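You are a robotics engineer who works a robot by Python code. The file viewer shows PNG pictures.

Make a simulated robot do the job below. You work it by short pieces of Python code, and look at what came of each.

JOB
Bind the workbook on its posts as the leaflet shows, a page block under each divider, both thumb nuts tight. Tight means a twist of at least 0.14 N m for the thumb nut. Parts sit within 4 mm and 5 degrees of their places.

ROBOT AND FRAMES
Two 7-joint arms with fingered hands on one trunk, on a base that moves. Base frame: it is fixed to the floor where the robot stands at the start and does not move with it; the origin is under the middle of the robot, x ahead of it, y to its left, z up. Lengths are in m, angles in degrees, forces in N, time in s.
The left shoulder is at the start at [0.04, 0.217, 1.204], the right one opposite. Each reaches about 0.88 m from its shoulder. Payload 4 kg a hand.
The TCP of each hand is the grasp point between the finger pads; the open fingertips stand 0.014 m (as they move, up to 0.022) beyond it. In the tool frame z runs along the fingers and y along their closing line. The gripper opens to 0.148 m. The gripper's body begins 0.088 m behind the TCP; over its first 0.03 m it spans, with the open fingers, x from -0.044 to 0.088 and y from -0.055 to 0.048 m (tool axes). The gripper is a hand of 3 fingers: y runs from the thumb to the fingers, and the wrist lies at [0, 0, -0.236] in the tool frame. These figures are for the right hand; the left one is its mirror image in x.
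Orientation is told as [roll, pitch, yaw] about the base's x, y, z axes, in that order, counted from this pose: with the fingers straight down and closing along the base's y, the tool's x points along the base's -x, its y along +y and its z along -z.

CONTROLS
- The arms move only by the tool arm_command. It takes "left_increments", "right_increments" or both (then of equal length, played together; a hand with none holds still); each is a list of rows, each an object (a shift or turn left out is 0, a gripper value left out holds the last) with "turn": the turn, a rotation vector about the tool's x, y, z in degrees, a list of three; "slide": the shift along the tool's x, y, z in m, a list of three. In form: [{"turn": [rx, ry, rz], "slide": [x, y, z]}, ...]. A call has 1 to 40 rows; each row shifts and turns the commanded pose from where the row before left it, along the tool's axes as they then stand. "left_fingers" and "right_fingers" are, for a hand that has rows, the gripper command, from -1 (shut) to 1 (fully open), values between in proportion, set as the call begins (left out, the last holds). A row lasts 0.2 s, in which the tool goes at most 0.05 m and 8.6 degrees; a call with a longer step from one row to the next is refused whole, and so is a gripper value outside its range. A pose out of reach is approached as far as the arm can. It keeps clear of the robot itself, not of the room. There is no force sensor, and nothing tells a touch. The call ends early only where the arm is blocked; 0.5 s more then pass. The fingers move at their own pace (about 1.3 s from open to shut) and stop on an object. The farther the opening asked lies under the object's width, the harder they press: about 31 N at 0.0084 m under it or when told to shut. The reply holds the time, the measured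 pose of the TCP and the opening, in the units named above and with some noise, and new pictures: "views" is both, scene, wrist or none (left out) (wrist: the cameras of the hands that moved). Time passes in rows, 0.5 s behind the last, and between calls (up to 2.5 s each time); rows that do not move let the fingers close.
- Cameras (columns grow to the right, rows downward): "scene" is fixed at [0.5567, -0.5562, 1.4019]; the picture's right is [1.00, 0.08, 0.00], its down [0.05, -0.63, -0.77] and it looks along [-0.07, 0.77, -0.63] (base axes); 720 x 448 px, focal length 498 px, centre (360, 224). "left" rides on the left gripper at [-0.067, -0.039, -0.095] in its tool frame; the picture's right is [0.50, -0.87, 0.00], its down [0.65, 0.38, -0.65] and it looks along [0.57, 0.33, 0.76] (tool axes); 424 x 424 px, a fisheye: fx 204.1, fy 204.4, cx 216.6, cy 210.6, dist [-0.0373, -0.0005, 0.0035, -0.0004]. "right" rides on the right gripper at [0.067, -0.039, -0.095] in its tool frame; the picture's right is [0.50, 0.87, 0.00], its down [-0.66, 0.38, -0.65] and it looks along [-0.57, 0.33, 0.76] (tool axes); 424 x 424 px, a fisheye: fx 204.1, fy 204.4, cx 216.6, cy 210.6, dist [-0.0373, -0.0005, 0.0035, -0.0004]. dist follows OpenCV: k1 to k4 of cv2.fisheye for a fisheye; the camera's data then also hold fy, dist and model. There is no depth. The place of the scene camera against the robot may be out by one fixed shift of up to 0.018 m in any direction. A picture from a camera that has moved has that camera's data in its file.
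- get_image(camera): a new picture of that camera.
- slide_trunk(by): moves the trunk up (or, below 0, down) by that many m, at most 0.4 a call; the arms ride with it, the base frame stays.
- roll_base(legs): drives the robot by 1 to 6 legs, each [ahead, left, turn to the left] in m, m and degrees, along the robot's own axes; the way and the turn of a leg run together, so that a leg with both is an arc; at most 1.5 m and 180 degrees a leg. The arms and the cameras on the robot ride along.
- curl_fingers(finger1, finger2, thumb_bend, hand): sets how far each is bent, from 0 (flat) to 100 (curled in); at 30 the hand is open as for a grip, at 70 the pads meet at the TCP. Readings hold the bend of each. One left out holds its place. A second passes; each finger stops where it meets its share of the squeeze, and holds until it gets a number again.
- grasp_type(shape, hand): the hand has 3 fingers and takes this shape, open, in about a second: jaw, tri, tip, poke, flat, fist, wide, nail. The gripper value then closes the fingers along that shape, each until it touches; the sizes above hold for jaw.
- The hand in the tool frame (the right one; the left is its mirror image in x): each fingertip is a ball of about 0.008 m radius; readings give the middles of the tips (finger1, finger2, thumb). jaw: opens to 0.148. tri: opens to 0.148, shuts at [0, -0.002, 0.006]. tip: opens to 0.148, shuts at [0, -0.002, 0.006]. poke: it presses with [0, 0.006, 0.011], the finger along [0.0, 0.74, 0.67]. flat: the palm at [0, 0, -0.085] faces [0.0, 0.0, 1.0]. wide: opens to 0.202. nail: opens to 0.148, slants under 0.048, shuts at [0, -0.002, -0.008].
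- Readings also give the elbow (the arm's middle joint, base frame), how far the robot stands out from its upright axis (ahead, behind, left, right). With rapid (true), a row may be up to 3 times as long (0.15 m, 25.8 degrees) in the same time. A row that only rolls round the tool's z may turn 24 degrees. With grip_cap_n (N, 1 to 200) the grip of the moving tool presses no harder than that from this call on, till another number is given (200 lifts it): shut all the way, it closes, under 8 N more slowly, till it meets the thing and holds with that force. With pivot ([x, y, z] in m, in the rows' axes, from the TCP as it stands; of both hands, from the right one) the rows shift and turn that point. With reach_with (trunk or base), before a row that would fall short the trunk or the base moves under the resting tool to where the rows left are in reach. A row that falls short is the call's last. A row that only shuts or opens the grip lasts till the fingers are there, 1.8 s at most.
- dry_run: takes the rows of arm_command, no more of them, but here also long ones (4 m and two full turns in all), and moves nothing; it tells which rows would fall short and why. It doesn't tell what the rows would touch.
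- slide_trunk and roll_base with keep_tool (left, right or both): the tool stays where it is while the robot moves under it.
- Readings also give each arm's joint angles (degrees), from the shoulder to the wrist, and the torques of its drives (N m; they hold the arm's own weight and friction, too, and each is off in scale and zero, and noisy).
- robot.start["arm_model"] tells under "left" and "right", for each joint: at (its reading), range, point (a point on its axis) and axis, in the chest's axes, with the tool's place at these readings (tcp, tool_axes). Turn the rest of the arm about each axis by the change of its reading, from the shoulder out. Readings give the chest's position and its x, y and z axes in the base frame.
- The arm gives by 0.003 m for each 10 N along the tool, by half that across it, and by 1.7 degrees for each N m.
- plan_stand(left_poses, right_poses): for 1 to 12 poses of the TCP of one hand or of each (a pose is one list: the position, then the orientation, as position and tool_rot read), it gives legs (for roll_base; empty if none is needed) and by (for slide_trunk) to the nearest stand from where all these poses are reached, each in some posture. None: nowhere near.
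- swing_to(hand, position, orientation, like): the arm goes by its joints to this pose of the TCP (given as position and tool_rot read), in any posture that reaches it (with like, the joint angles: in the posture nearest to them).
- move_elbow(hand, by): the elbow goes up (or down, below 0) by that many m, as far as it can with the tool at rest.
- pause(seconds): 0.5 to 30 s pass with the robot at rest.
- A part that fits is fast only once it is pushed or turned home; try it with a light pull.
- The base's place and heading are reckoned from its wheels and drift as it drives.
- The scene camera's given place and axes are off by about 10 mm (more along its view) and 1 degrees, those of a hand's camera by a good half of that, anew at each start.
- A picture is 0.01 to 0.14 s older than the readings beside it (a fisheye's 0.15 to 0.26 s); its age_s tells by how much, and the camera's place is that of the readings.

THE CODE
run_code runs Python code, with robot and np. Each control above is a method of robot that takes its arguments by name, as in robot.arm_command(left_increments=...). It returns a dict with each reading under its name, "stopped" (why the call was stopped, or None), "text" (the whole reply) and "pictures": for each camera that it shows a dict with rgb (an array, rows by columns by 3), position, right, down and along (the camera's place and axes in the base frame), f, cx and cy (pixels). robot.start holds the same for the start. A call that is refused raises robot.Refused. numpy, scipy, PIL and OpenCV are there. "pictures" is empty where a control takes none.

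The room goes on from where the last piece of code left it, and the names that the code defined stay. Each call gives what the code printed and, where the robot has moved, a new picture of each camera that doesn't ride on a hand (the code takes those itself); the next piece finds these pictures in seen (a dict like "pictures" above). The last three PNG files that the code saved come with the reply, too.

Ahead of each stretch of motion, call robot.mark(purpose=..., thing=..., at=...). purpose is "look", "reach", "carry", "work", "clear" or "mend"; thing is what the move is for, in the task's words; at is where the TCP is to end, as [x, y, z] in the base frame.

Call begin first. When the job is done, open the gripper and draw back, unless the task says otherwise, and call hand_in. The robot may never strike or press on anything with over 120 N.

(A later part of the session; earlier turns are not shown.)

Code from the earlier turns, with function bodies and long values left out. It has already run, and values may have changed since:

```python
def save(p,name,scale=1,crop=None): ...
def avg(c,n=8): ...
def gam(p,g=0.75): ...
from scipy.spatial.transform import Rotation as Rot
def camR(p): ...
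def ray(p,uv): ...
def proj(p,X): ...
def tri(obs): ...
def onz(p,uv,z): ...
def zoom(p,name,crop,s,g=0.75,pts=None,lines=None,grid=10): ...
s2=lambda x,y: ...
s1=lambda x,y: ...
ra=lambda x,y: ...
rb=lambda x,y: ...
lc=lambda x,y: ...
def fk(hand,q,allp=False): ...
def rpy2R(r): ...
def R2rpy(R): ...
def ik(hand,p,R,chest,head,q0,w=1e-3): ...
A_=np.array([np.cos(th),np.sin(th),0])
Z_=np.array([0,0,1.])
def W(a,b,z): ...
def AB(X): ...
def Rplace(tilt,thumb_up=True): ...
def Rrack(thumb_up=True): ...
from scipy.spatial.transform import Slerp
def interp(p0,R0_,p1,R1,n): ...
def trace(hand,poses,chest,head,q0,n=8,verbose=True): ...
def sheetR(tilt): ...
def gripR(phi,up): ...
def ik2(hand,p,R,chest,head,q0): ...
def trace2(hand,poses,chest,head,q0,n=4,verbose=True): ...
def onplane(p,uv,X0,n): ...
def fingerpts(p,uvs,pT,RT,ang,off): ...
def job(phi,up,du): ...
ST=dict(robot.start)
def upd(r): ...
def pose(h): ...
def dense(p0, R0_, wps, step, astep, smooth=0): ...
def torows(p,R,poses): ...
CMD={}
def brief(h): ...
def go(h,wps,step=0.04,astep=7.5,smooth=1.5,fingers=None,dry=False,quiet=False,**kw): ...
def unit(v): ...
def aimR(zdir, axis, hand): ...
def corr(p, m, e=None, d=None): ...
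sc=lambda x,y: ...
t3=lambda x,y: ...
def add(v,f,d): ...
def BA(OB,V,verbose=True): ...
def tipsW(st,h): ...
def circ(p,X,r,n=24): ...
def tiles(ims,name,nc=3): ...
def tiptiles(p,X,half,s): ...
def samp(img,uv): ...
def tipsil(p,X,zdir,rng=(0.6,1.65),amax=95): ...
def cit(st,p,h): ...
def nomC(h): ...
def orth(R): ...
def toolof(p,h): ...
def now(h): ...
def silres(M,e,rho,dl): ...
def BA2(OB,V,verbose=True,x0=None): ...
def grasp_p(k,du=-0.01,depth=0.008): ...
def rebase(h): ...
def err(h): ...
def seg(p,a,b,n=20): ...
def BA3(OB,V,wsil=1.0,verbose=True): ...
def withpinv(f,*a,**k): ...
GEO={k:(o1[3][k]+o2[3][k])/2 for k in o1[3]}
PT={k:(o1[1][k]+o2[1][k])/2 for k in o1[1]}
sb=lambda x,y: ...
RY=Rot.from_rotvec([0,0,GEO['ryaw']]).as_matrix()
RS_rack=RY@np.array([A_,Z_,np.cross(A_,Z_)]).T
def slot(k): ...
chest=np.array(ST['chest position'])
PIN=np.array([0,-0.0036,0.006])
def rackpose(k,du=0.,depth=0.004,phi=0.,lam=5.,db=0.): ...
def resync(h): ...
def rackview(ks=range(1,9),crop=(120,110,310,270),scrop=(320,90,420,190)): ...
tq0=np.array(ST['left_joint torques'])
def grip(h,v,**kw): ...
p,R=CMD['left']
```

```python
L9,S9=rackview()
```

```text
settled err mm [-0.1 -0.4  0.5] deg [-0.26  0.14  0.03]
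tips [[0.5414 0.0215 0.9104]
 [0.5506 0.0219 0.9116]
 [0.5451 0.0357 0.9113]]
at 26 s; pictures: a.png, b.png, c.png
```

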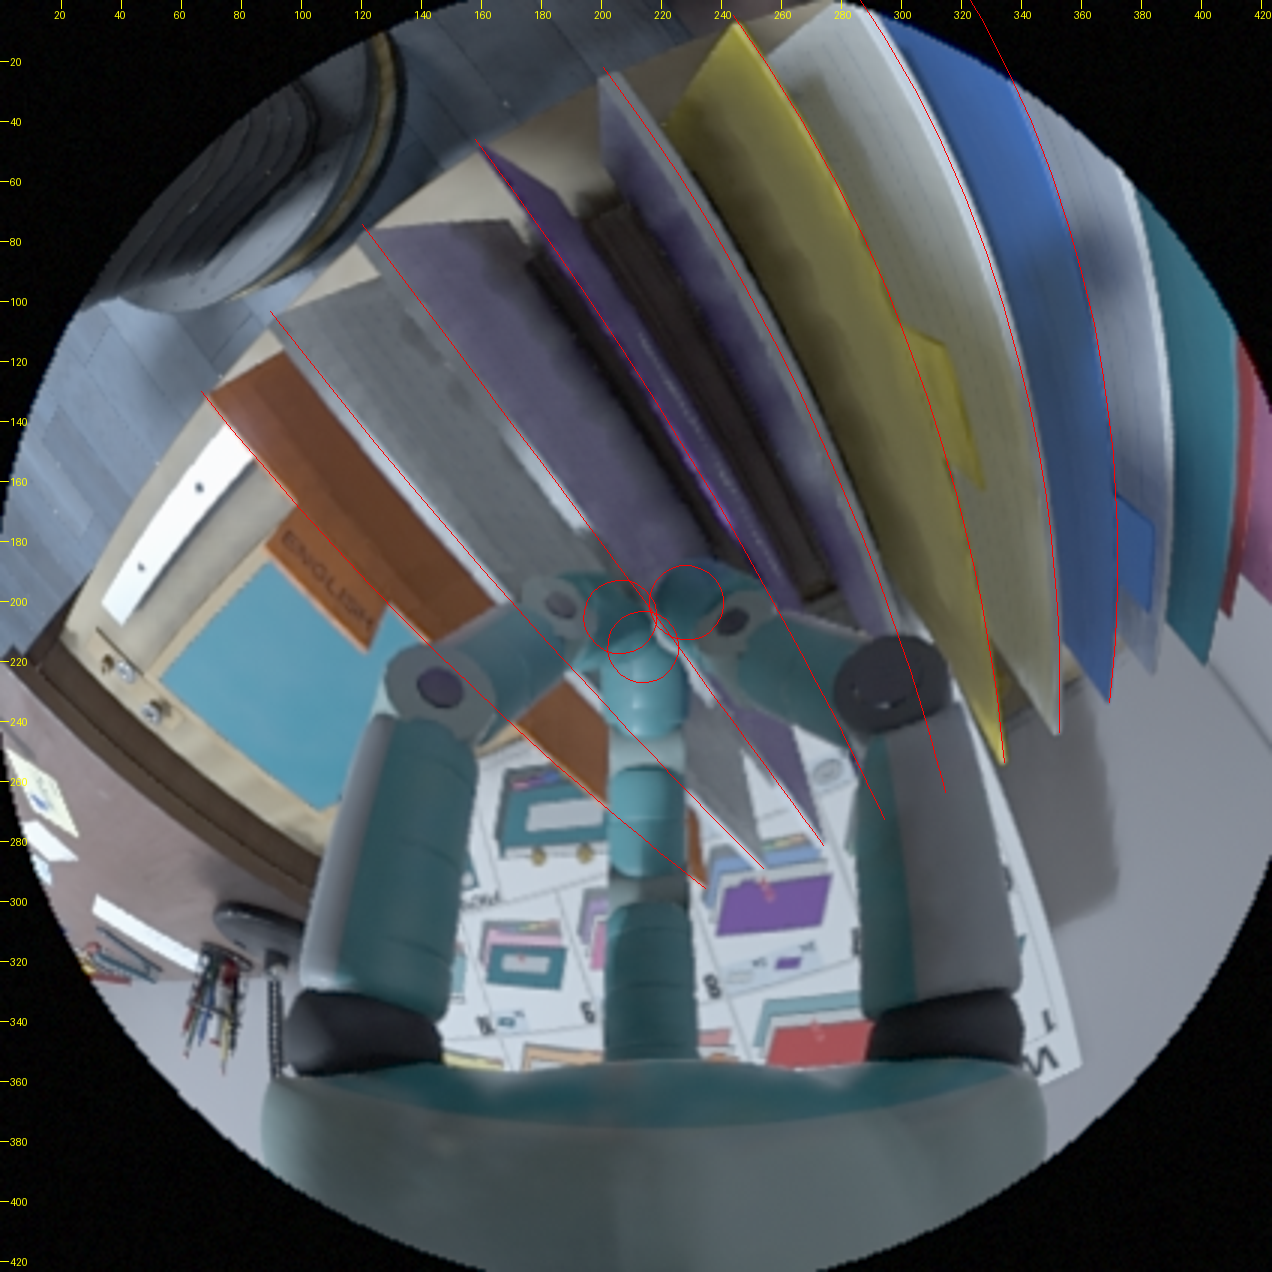

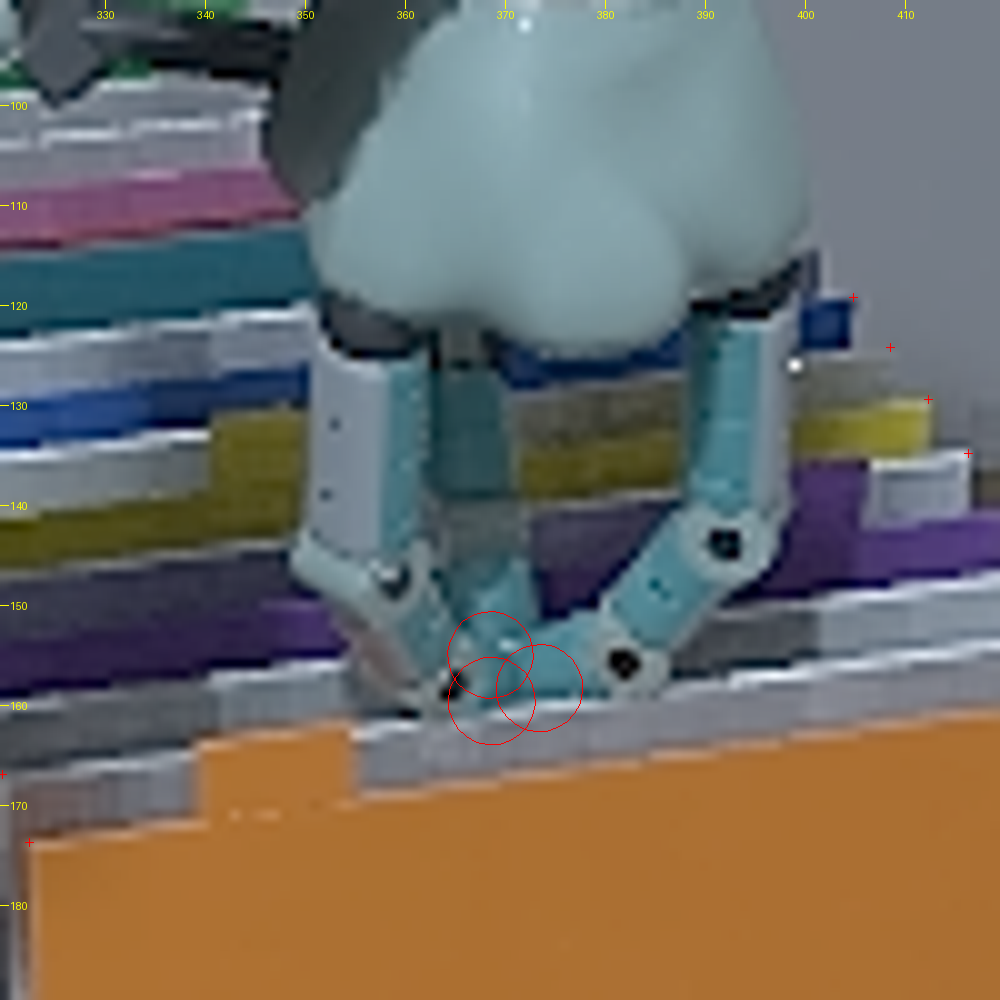

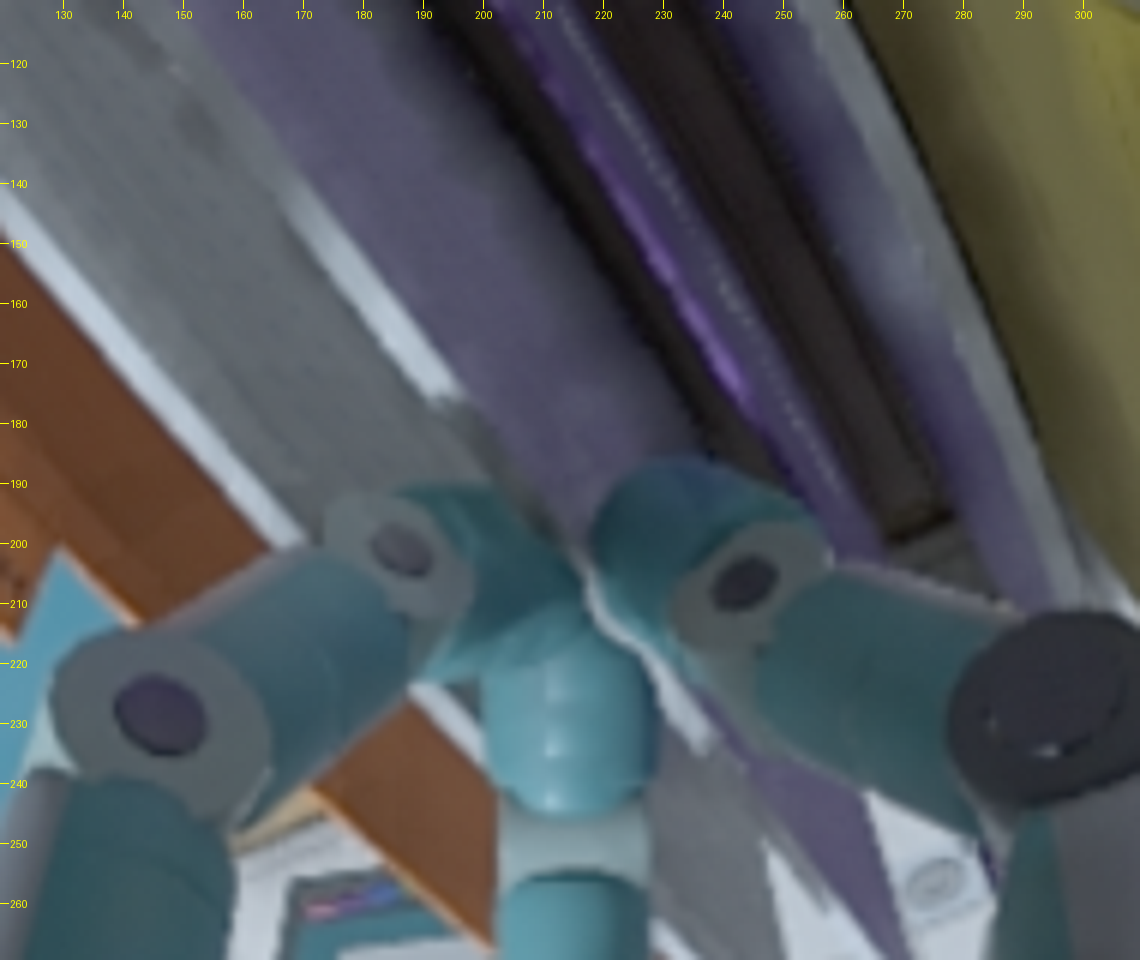

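```python
robot.mark(purpose='carry',thing='first page block onto the posts',at=W(.50,-.20,.83).tolist())
p,R=CMD['left']; pin=p+R@PIN
Rv=RS_rack@gripR(0,True)
def atpin(x,R): return (x-R@PIN,R)
go('left',[atpin(pin+Z_*0.008,R),atpin(pin+W(0,0.001,0.026),Rv)],step=0.008,astep=3,smooth=1)
print(ST['left_fingertips'],ST['left_joint torques'])
L10,S10=rackview()
```

```text
t 27.6 left ab [0.5444 0.0278 0.9429] gap 0.0039 q [52.2, -7.7, 38.9, 70.1, 17.2, -139.4, -70.4] elbow [ 0.31 -0.11  1.12] chest z 1.319 stopped None | err mm [-1.1 -0.5  1.1] deg [0.2  0.   0.08]
[[-0.0038, 0.0055, 0.0043], [0.0051, 0.0049, 0.0039], [-0.0002, -0.0089, 0.0054]] [18.04, -0.37, -1.57, 4.52, -0.31, -0.02, -0.07]
settled err mm [ 0.5 -0.5  2.3] deg [0.21 0.   0.14]
tips [[0.5424 0.0222 0.9397]
 [0.5513 0.0229 0.9401]
 [0.5458 0.0366 0.9387]]
at 28 s; pictures: scene, a.png, b.png, c.png
```

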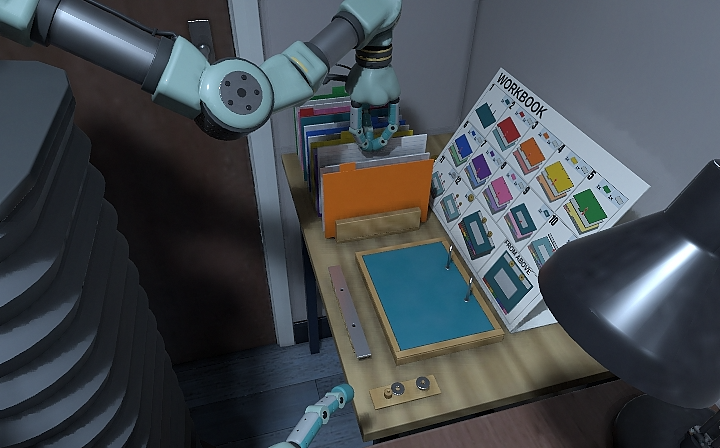

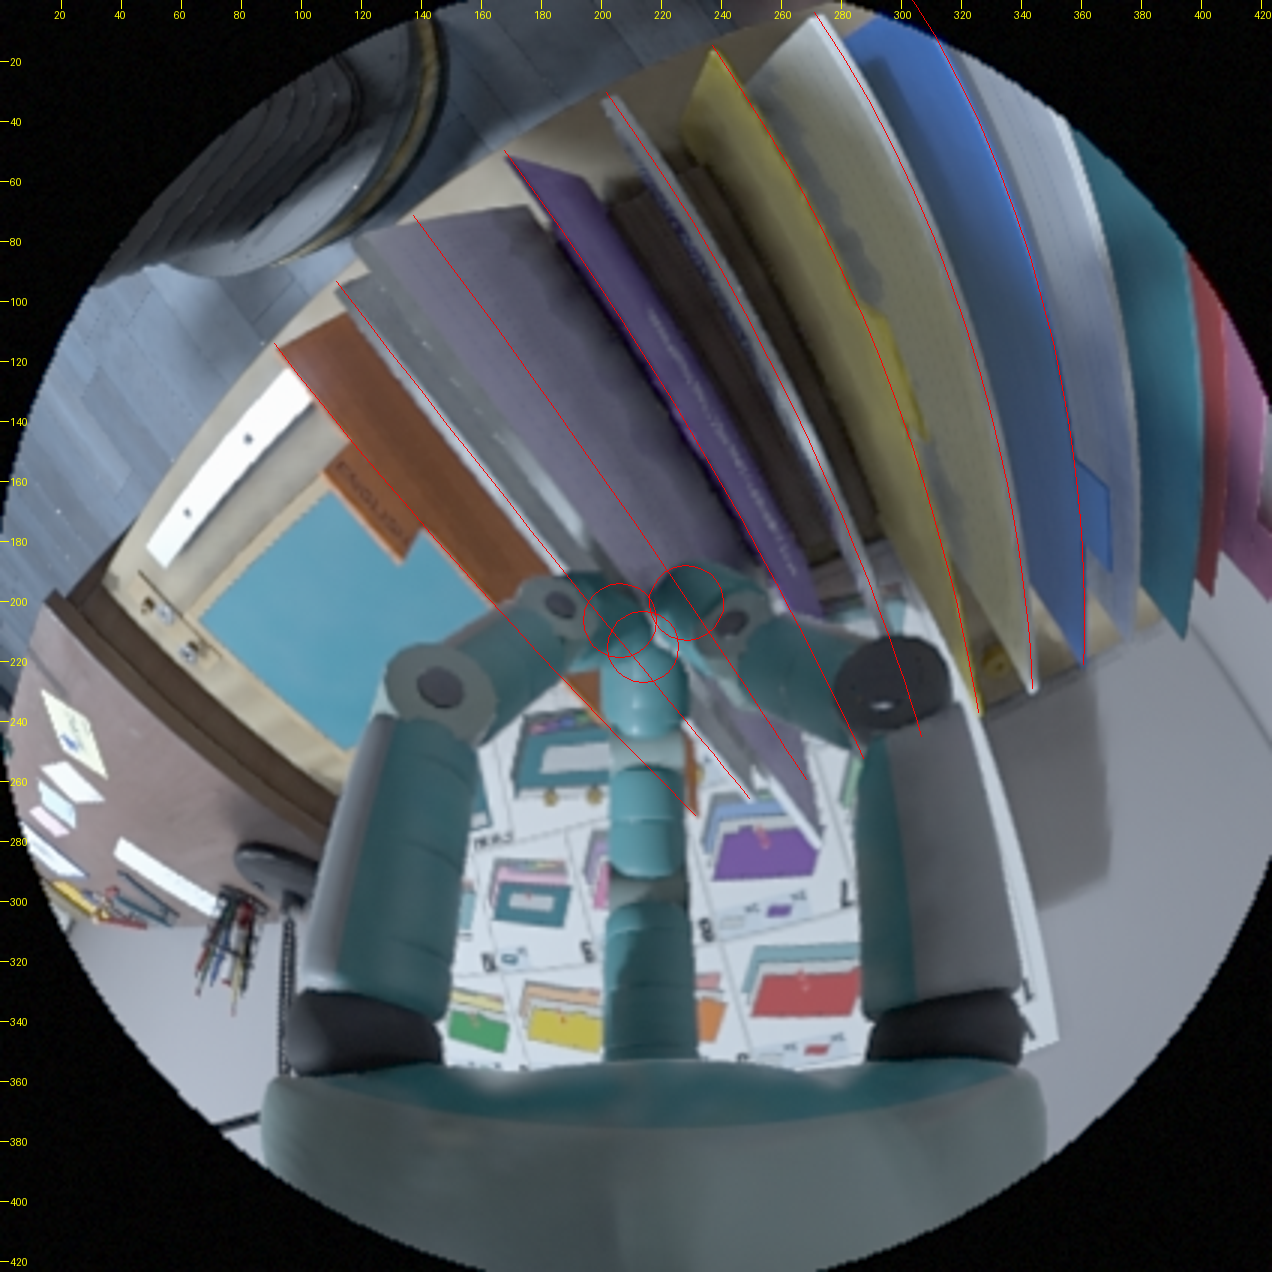

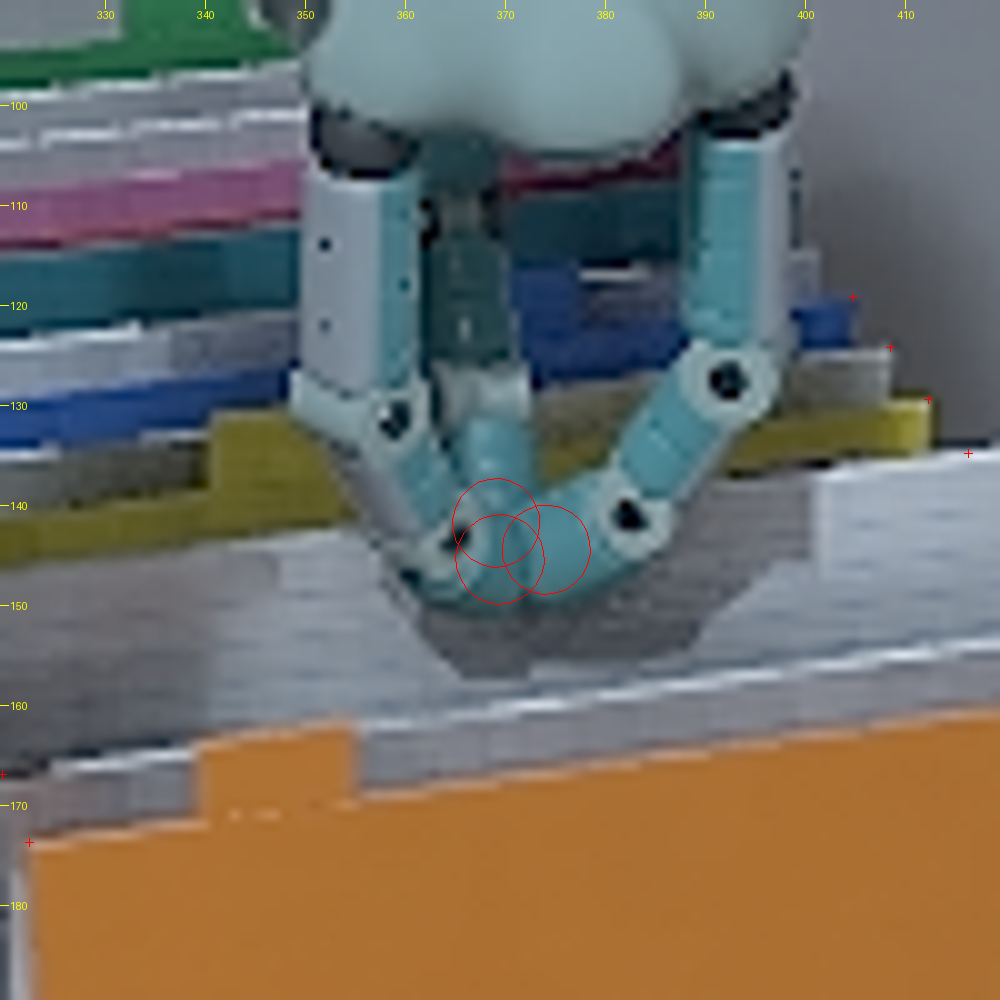

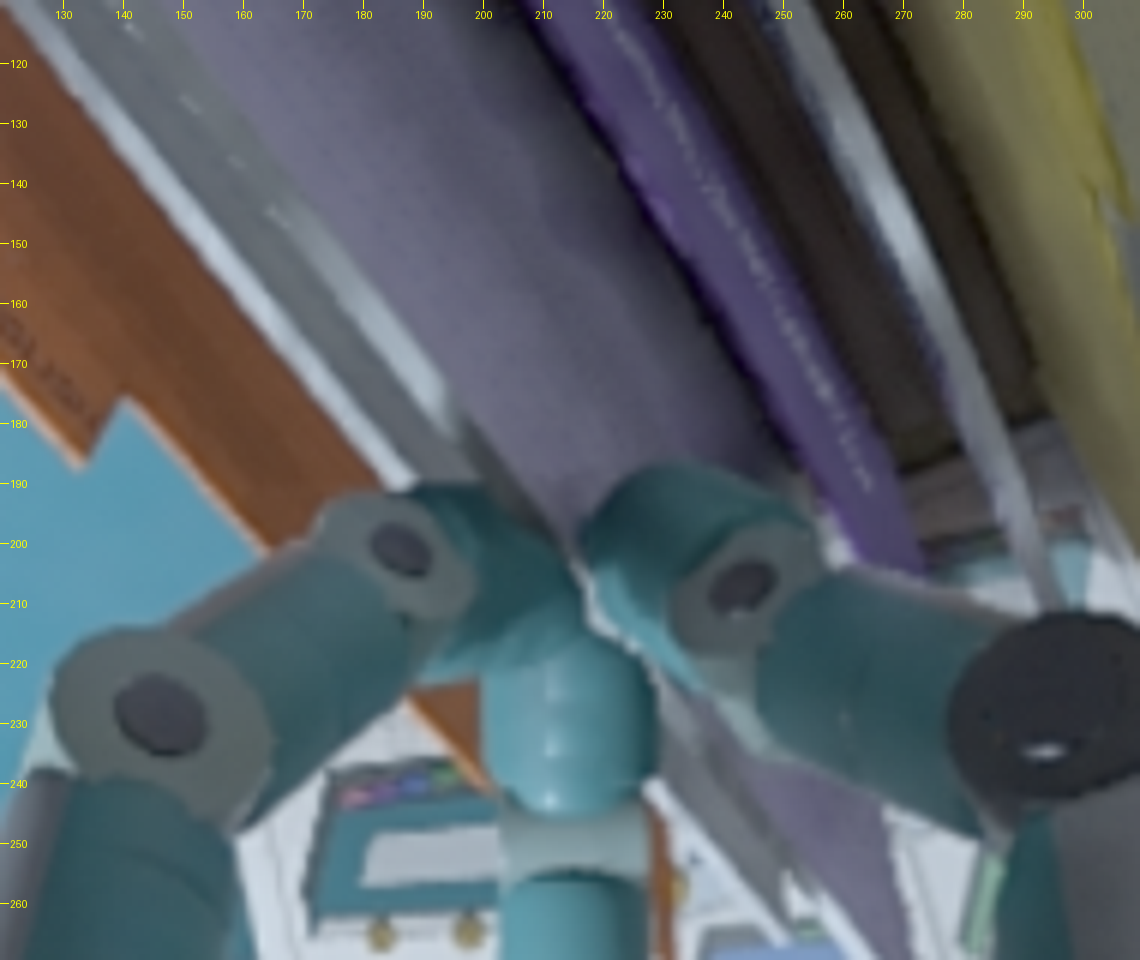

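```python
WS,HS=0.2074,0.1476
TY=Rot.from_rotvec([0,0,GEO['cyaw']]).as_matrix()
POST=np.array([PT['pLt'],PT['pRt']]); PM=POST.mean(0)
def sheet_in_tool(du,depth,phi,lam=0):
    G_=gripR(phi,True); Rts=G_.T   # sheet axes in the tool frame
    return PIN-Rts@np.array([du,-depth,0]),Rts
def tool_for(sit,hole_mid,tilt,hv=0.134,roll=0):
    o,Rts=sit; Rs=TY@sheetR(tilt); R=Rs@Rts.T
    return hole_mid-R@(o+Rts@np.array([0,-hv,0])),R
def clearance(poses,sit,skip=0):
    o,Rts=sit; g=np.array([[u,v,0] for u in np.linspace(-WS/2,WS/2,9) for v in np.linspace(-HS,0,7)])@Rts.T+o
    out=[]
    for p,R in poses:
        X=AB(p+g@R.T)
        d=np.maximum(np.maximum(np.array([.44,-.03,.7])-X,X-np.array([.66,.31,.936])),0); dr=np.linalg.norm(d,axis=1).min()
        dl=((.685+(X[:,2]-.77)*.565-X[:,0])*.87).min()
        out.append((dr,dl,X[:,2].min(),X[:,1].max()))
    return np.array(out)
def slerp(R0_,R1,t): return Slerp([0,1],Rot.from_matrix([R0_,R1]))(t).as_matrix()
def carry_wps(p,R,pin,end):
    pe,Re=end; top=pin.copy(); top[2]=1.088
    pine=pe+Re@PIN
    m1=top+W(-.03,-.05,0.0); m1[2]=1.10
    b=AB(pine)
    m2=W(b[0]+0.0,b[1]+0.03,1.03)
    tb=AB(top); f=np.clip(0.35+tb[1]*0.6,0.35,0.55)
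    m1=W(tb[0]-.03,min(tb[1]-.06,0.0),1.095)
    return [atpin(top,R),atpin(m1,slerp(R,Re,f)),atpin(m2,slerp(R,Re,.85)),(pe,Re)]
sit=sheet_in_tool(-0.005,0.006,0)
end=tool_for(sit,PM+W(-0.02,0,0.03),10)
p,R=CMD['left']; wps=carry_wps(p,R,p+R@PIN,end)
poses=dense(p,R,wps,0.035,7,1.5); print(clearance(poses,sit).round(3).T, AB(end[0]))
go('left',wps,step=0.035,astep=7,dry=True)
```

```text
[[ 0.     0.     0.     0.     0.     0.006  0.003  0.002  0.003  0.006  0.01   0.01   0.009  0.009  0.011  0.015  0.019  0.025  0.029  0.029  0.039
   0.05   0.061  0.066]
 [ 0.045  0.06   0.077  0.094  0.109  0.114  0.115  0.117  0.12   0.124  0.128  0.129  0.129  0.129  0.131  0.133  0.137  0.14   0.142  0.133  0.12
   0.107  0.096  0.092]
 [ 0.806  0.838  0.873  0.907  0.936  0.942  0.939  0.938  0.939  0.942  0.946  0.946  0.945  0.945  0.947  0.951  0.955  0.961  0.961  0.944  0.919
   0.894  0.872  0.863]
 [ 0.033  0.033  0.033  0.033  0.032  0.037  0.044  0.05   0.055  0.058  0.059  0.055  0.047  0.036  0.024  0.009 -0.007 -0.026 -0.045 -0.058 -0.069
  -0.08  -0.091 -0.096]] [ 0.4856 -0.1957  0.8855]
24 every row is in reach
left fingertips at the last pose, as now bent (base frame): [[0.526, -0.013, 0.882], [0.529, -0.021, 0.882], [0.53, -0.015, 0.895]]
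at 28 s; pictures: scene
```

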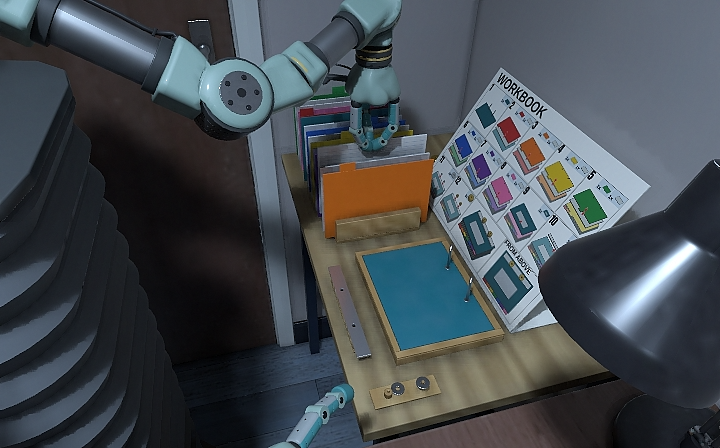

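```python
def sheet_orient(yaw,pitch):
    # yaw 0 / pitch 0: as in the rack; yaw -90 / pitch 90: flat on the tray
    return Rot.from_euler('z',yaw,degrees=True).as_matrix()@Rot.from_rotvec(RY@A_*np.radians(pitch)).as_matrix()@RS_rack
def carry_wps(p,R,sit,end,ztop=1.095):
    o,Rts=sit; pe,Re=end; pin=p+R@PIN; tb=AB(pin); eb=AB(pe+Re@PIN)
    f=lambda y,pt:sheet_orient(y,pt)@Rts.T
    far=np.clip((tb[1]-0.03)/0.27,0,1)
    w=[atpin(W(tb[0],tb[1],ztop-0.005),f(0,0)),
       atpin(W(tb[0]-.01,tb[1]-.035-0.06*far,ztop+.005),f(-20,12)),
       atpin(W(0.5*(tb[0]+eb[0]),-0.085+0.08*far,ztop-.015),f(-50,38)),
       atpin(W(eb[0],eb[1]+.02+0.01*far,1.01),f(-76,63)),(pe,Re)]
    return w
wps=carry_wps(p,R,sit,end)
poses=dense(p,R,wps,0.035,7,1.5); print(clearance(poses,sit).round(3).T)
trace2('left',wps,chest,19.9,ST['left_joint angles'],n=4)
go('left',wps,step=0.035,astep=7,dry=True)
```

```text
[[ 0.     0.     0.     0.     0.     0.014  0.017  0.022  0.024  0.022  0.022  0.024  0.026  0.03   0.027  0.021  0.016  0.013  0.011  0.022  0.035
   0.048  0.061  0.066]
 [ 0.045  0.06   0.077  0.093  0.109  0.117  0.12   0.124  0.125  0.124  0.123  0.123  0.122  0.122  0.121  0.12   0.119  0.12   0.122  0.119  0.11
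   0.101  0.094  0.092]
 [ 0.806  0.837  0.871  0.906  0.936  0.95   0.953  0.958  0.96   0.958  0.958  0.96   0.962  0.966  0.963  0.957  0.952  0.949  0.946  0.935  0.913
   0.89   0.871  0.863]
 [ 0.033  0.033  0.033  0.033  0.032  0.037  0.045  0.053  0.058  0.06   0.06   0.058  0.055  0.049  0.039  0.023  0.006 -0.013 -0.034 -0.052 -0.065
  -0.078 -0.091 -0.096]]
[0.546 0.028 1.096] [  77.  -17.   64.   74.  -19. -137.  -89.] 0.0 6 elbow [ 0.36 -0.16  1.26] wrist [0.55 0.03 1.33]
[ 0.534 -0.008  1.105] [  65.  -22.   41.   86.   -5. -147.  -96.] 0.0 1 elbow [ 0.33 -0.2   1.2 ] wrist [ 0.52 -0.05  1.34]
[ 0.514 -0.089  1.083] [  35.  -16.   -4.  112.   17. -148.  -99.] 0.0 0 elbow [ 0.23 -0.19  1.05] wrist [ 0.4  -0.18  1.27]
[ 0.485 -0.177  1.01 ] [  18.   11.  -45.  121.    4. -111.  -92.] 0.0 13 elbow [ 0.14 -0.03  0.98] wrist [ 0.28 -0.23  1.12]
[ 0.486 -0.196  0.885] [ 17.  24. -67.  96. -37. -74. -65.] 0.0 27 elbow [0.12 0.04 0.99] wrist [ 0.25 -0.2   0.93]
24 every row is in reach
left fingertips at the last pose, as now bent (base frame): [[0.526, -0.013, 0.882], [0.529, -0.022, 0.882], [0.53, -0.016, 0.896]]
at 28 s; pictures: scene
```

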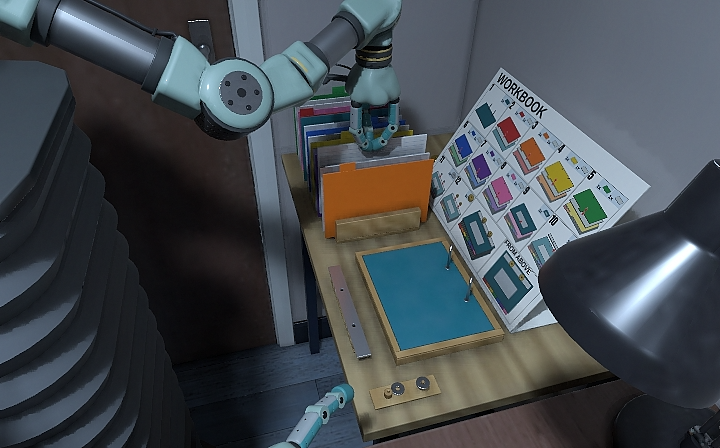

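```python
go('left',[wps[0]],step=0.03,smooth=2)
S11=avg('scene',10); L11=avg('left',10)
zoom(S11,'a.png',(300,20,450,150),8,0.8); zoom(L11,'b.png',(0,0,424,424),3,0.6,grid=20)
```

```text
t 29.8 left ab [0.5475 0.0281 1.0979] gap 0.0039 q [72.2, -13.8, 52.0, 75.4, 5.9, -156.9, -70.4] elbow [ 0.35 -0.15  1.22] chest z 1.3199 stopped None | err mm [ 2.  -0.1  1.9] deg [-0.2   0.2   0.08]
at 30 s; pictures: scene, a.png, b.png
```

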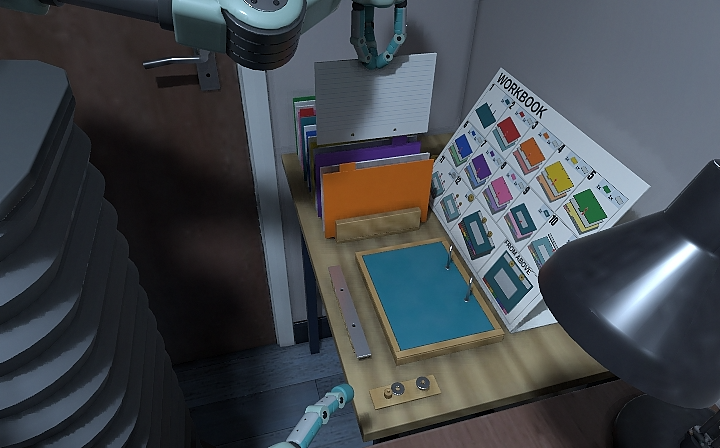

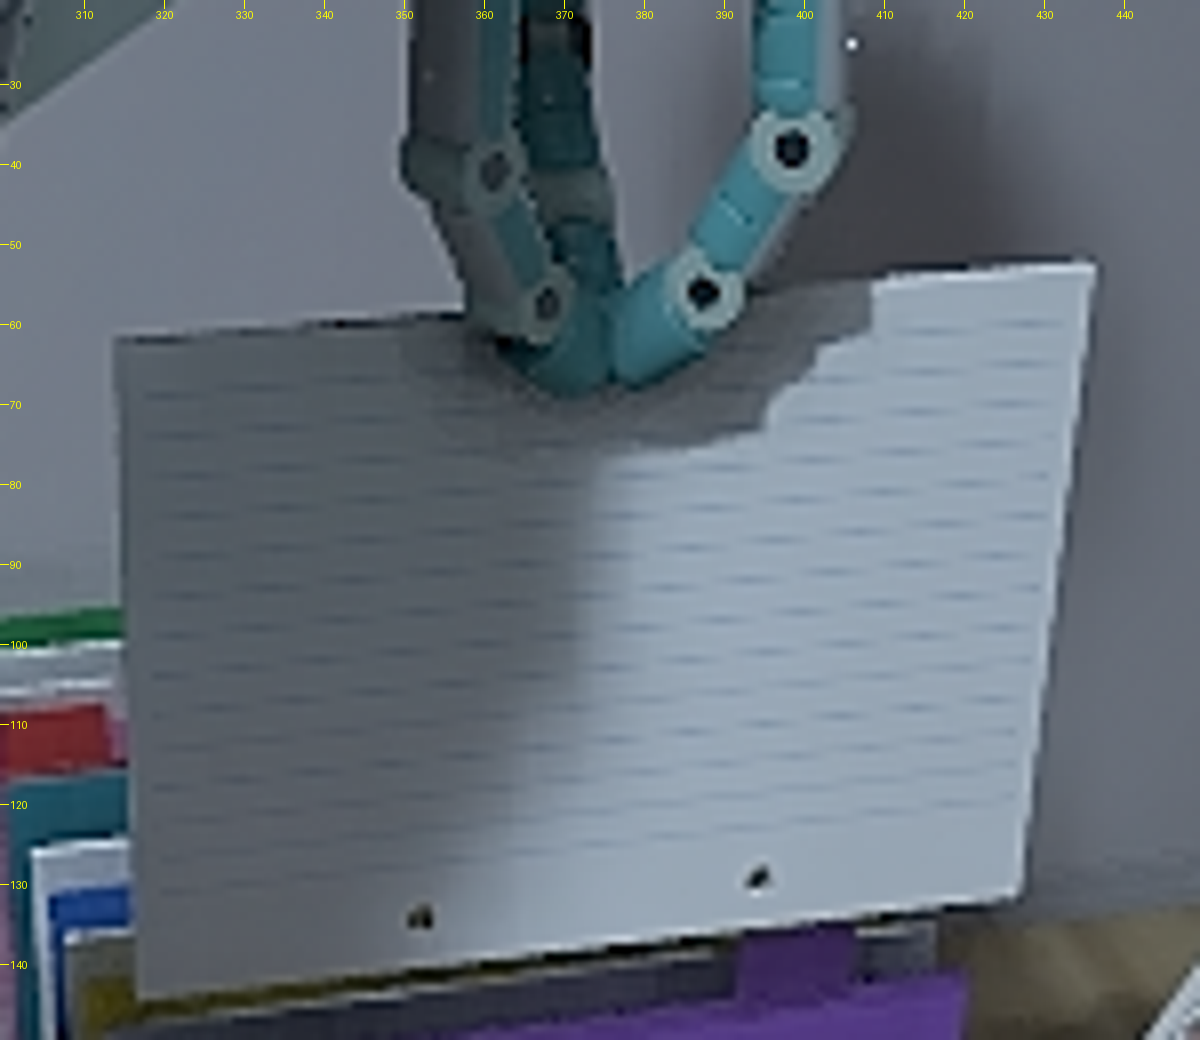

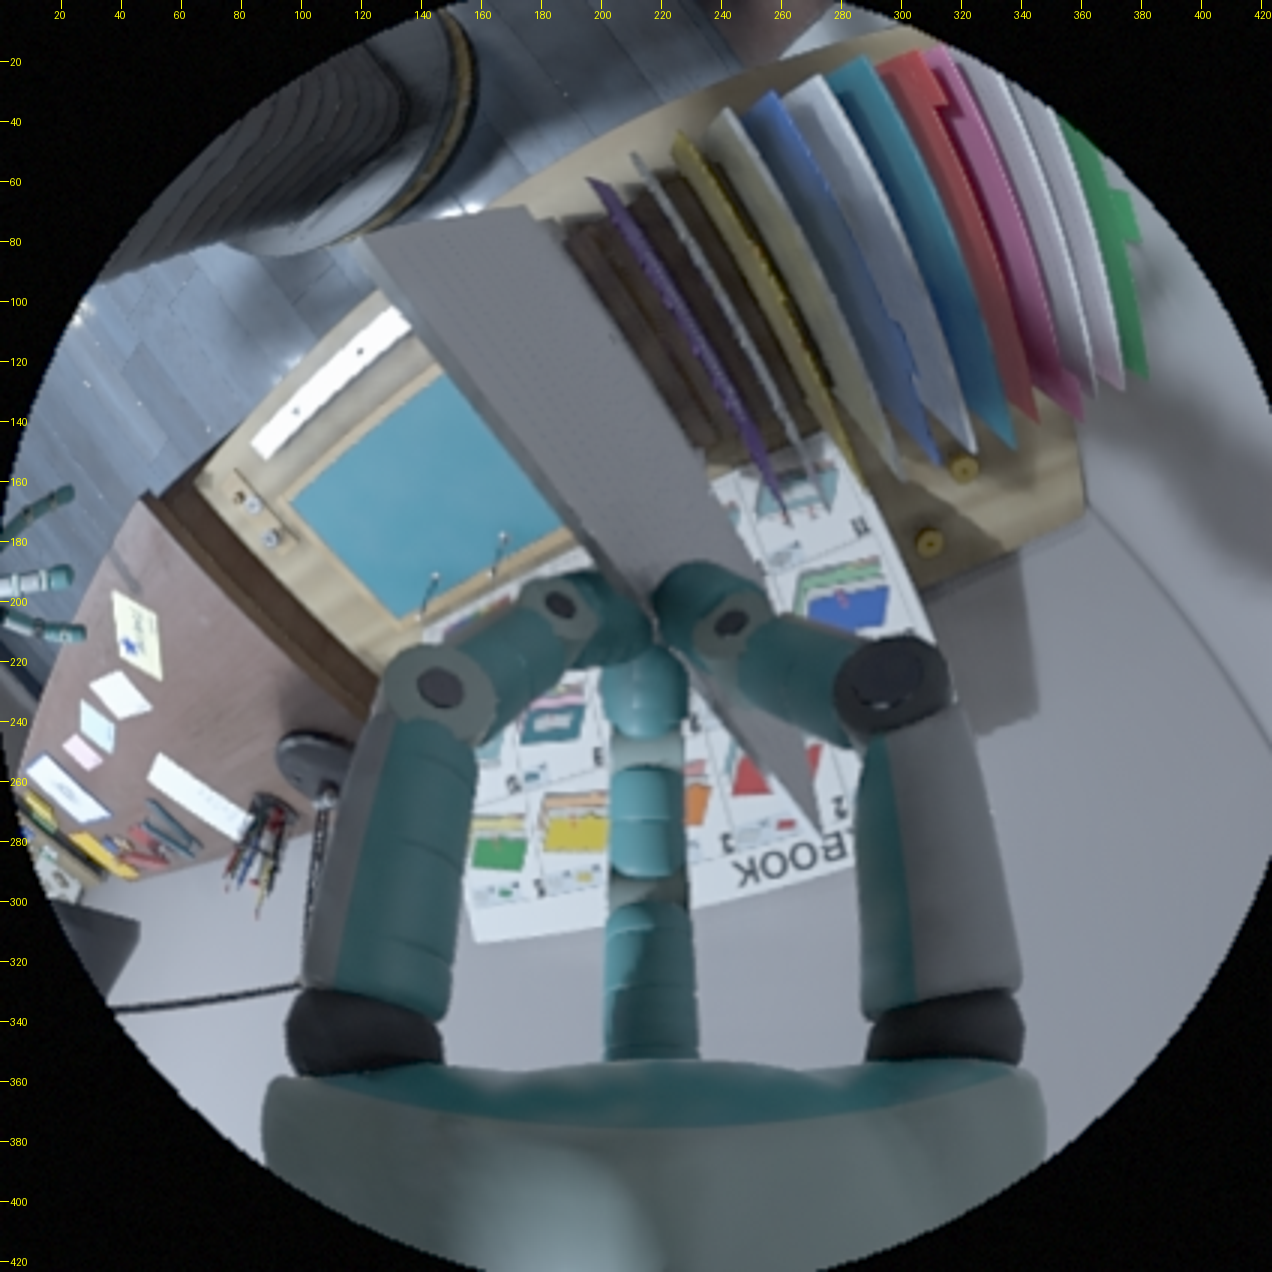

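```python
def carry_wps(p,R,sit,end,ztop=1.095):
    o,Rts=sit; pe,Re=end; pin=p+R@PIN; tb=AB(pin); eb=AB(pe+Re@PIN)
    f=lambda y,pt:sheet_orient(y,pt)@Rts.T
    far=np.clip((tb[1]-0.03)/0.27,0,1)
    w=[atpin(W(tb[0],tb[1],ztop-0.005),f(0,0)),
       atpin(W(tb[0]-.01,tb[1]-.035-0.06*far,ztop+.005),f(-20,12)),
       atpin(W(0.5*(tb[0]+eb[0]),-0.085+0.08*far,ztop-.012),f(-50,38)),
       atpin(W(eb[0],eb[1]+.012+0.01*far,1.022),f(-78,64)),(pe,Re)]
    return w
end=tool_for(sit,PM+W(-0.02,0,0.035),10)
p,R=CMD['left']; wps=carry_wps(p,R,sit,end)[1:]
go('left',wps,step=0.03,astep=6,smooth=2.5)
print(ST['left_fingertips'])
```

```text
t 31.7 left ab [ 0.532  -0.0146  1.1049] gap 0.0039 q [60.2, -21.0, 32.6, 91.4, 9.5, -158.8, -87.2] elbow [ 0.32 -0.2   1.17] chest z 1.3199 stopped None | err mm [ 46.4 181.  214.4] deg [-39.8   56.55  59.49]
[[-0.0038, 0.0055, 0.0043], [0.0051, 0.0049, 0.0039], [-0.0002, -0.0089, 0.0054]]
at 32 s; pictures: scene
```

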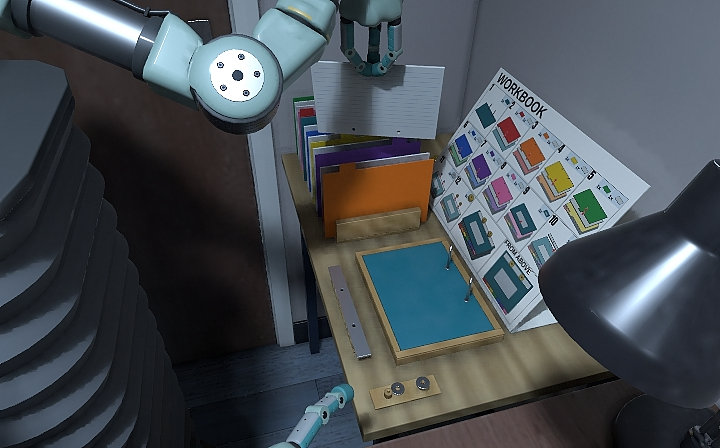

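```python
err('left')
S12=avg('scene',10); L12=avg('left',10); R12=avg('right',10)
zoom(S12,'a.png',(330,170,530,350),6,0.8); zoom(L12,'b.png',(0,0,424,424),3,0.7,grid=20); zoom(R12,'c.png',(150,130,310,270),7,0.7)
```

```text
settled err mm [ 45.9 181.4 214.5] deg [-39.9   56.49  59.4 ]
at 32 s; pictures: a.png, b.png, c.png
```

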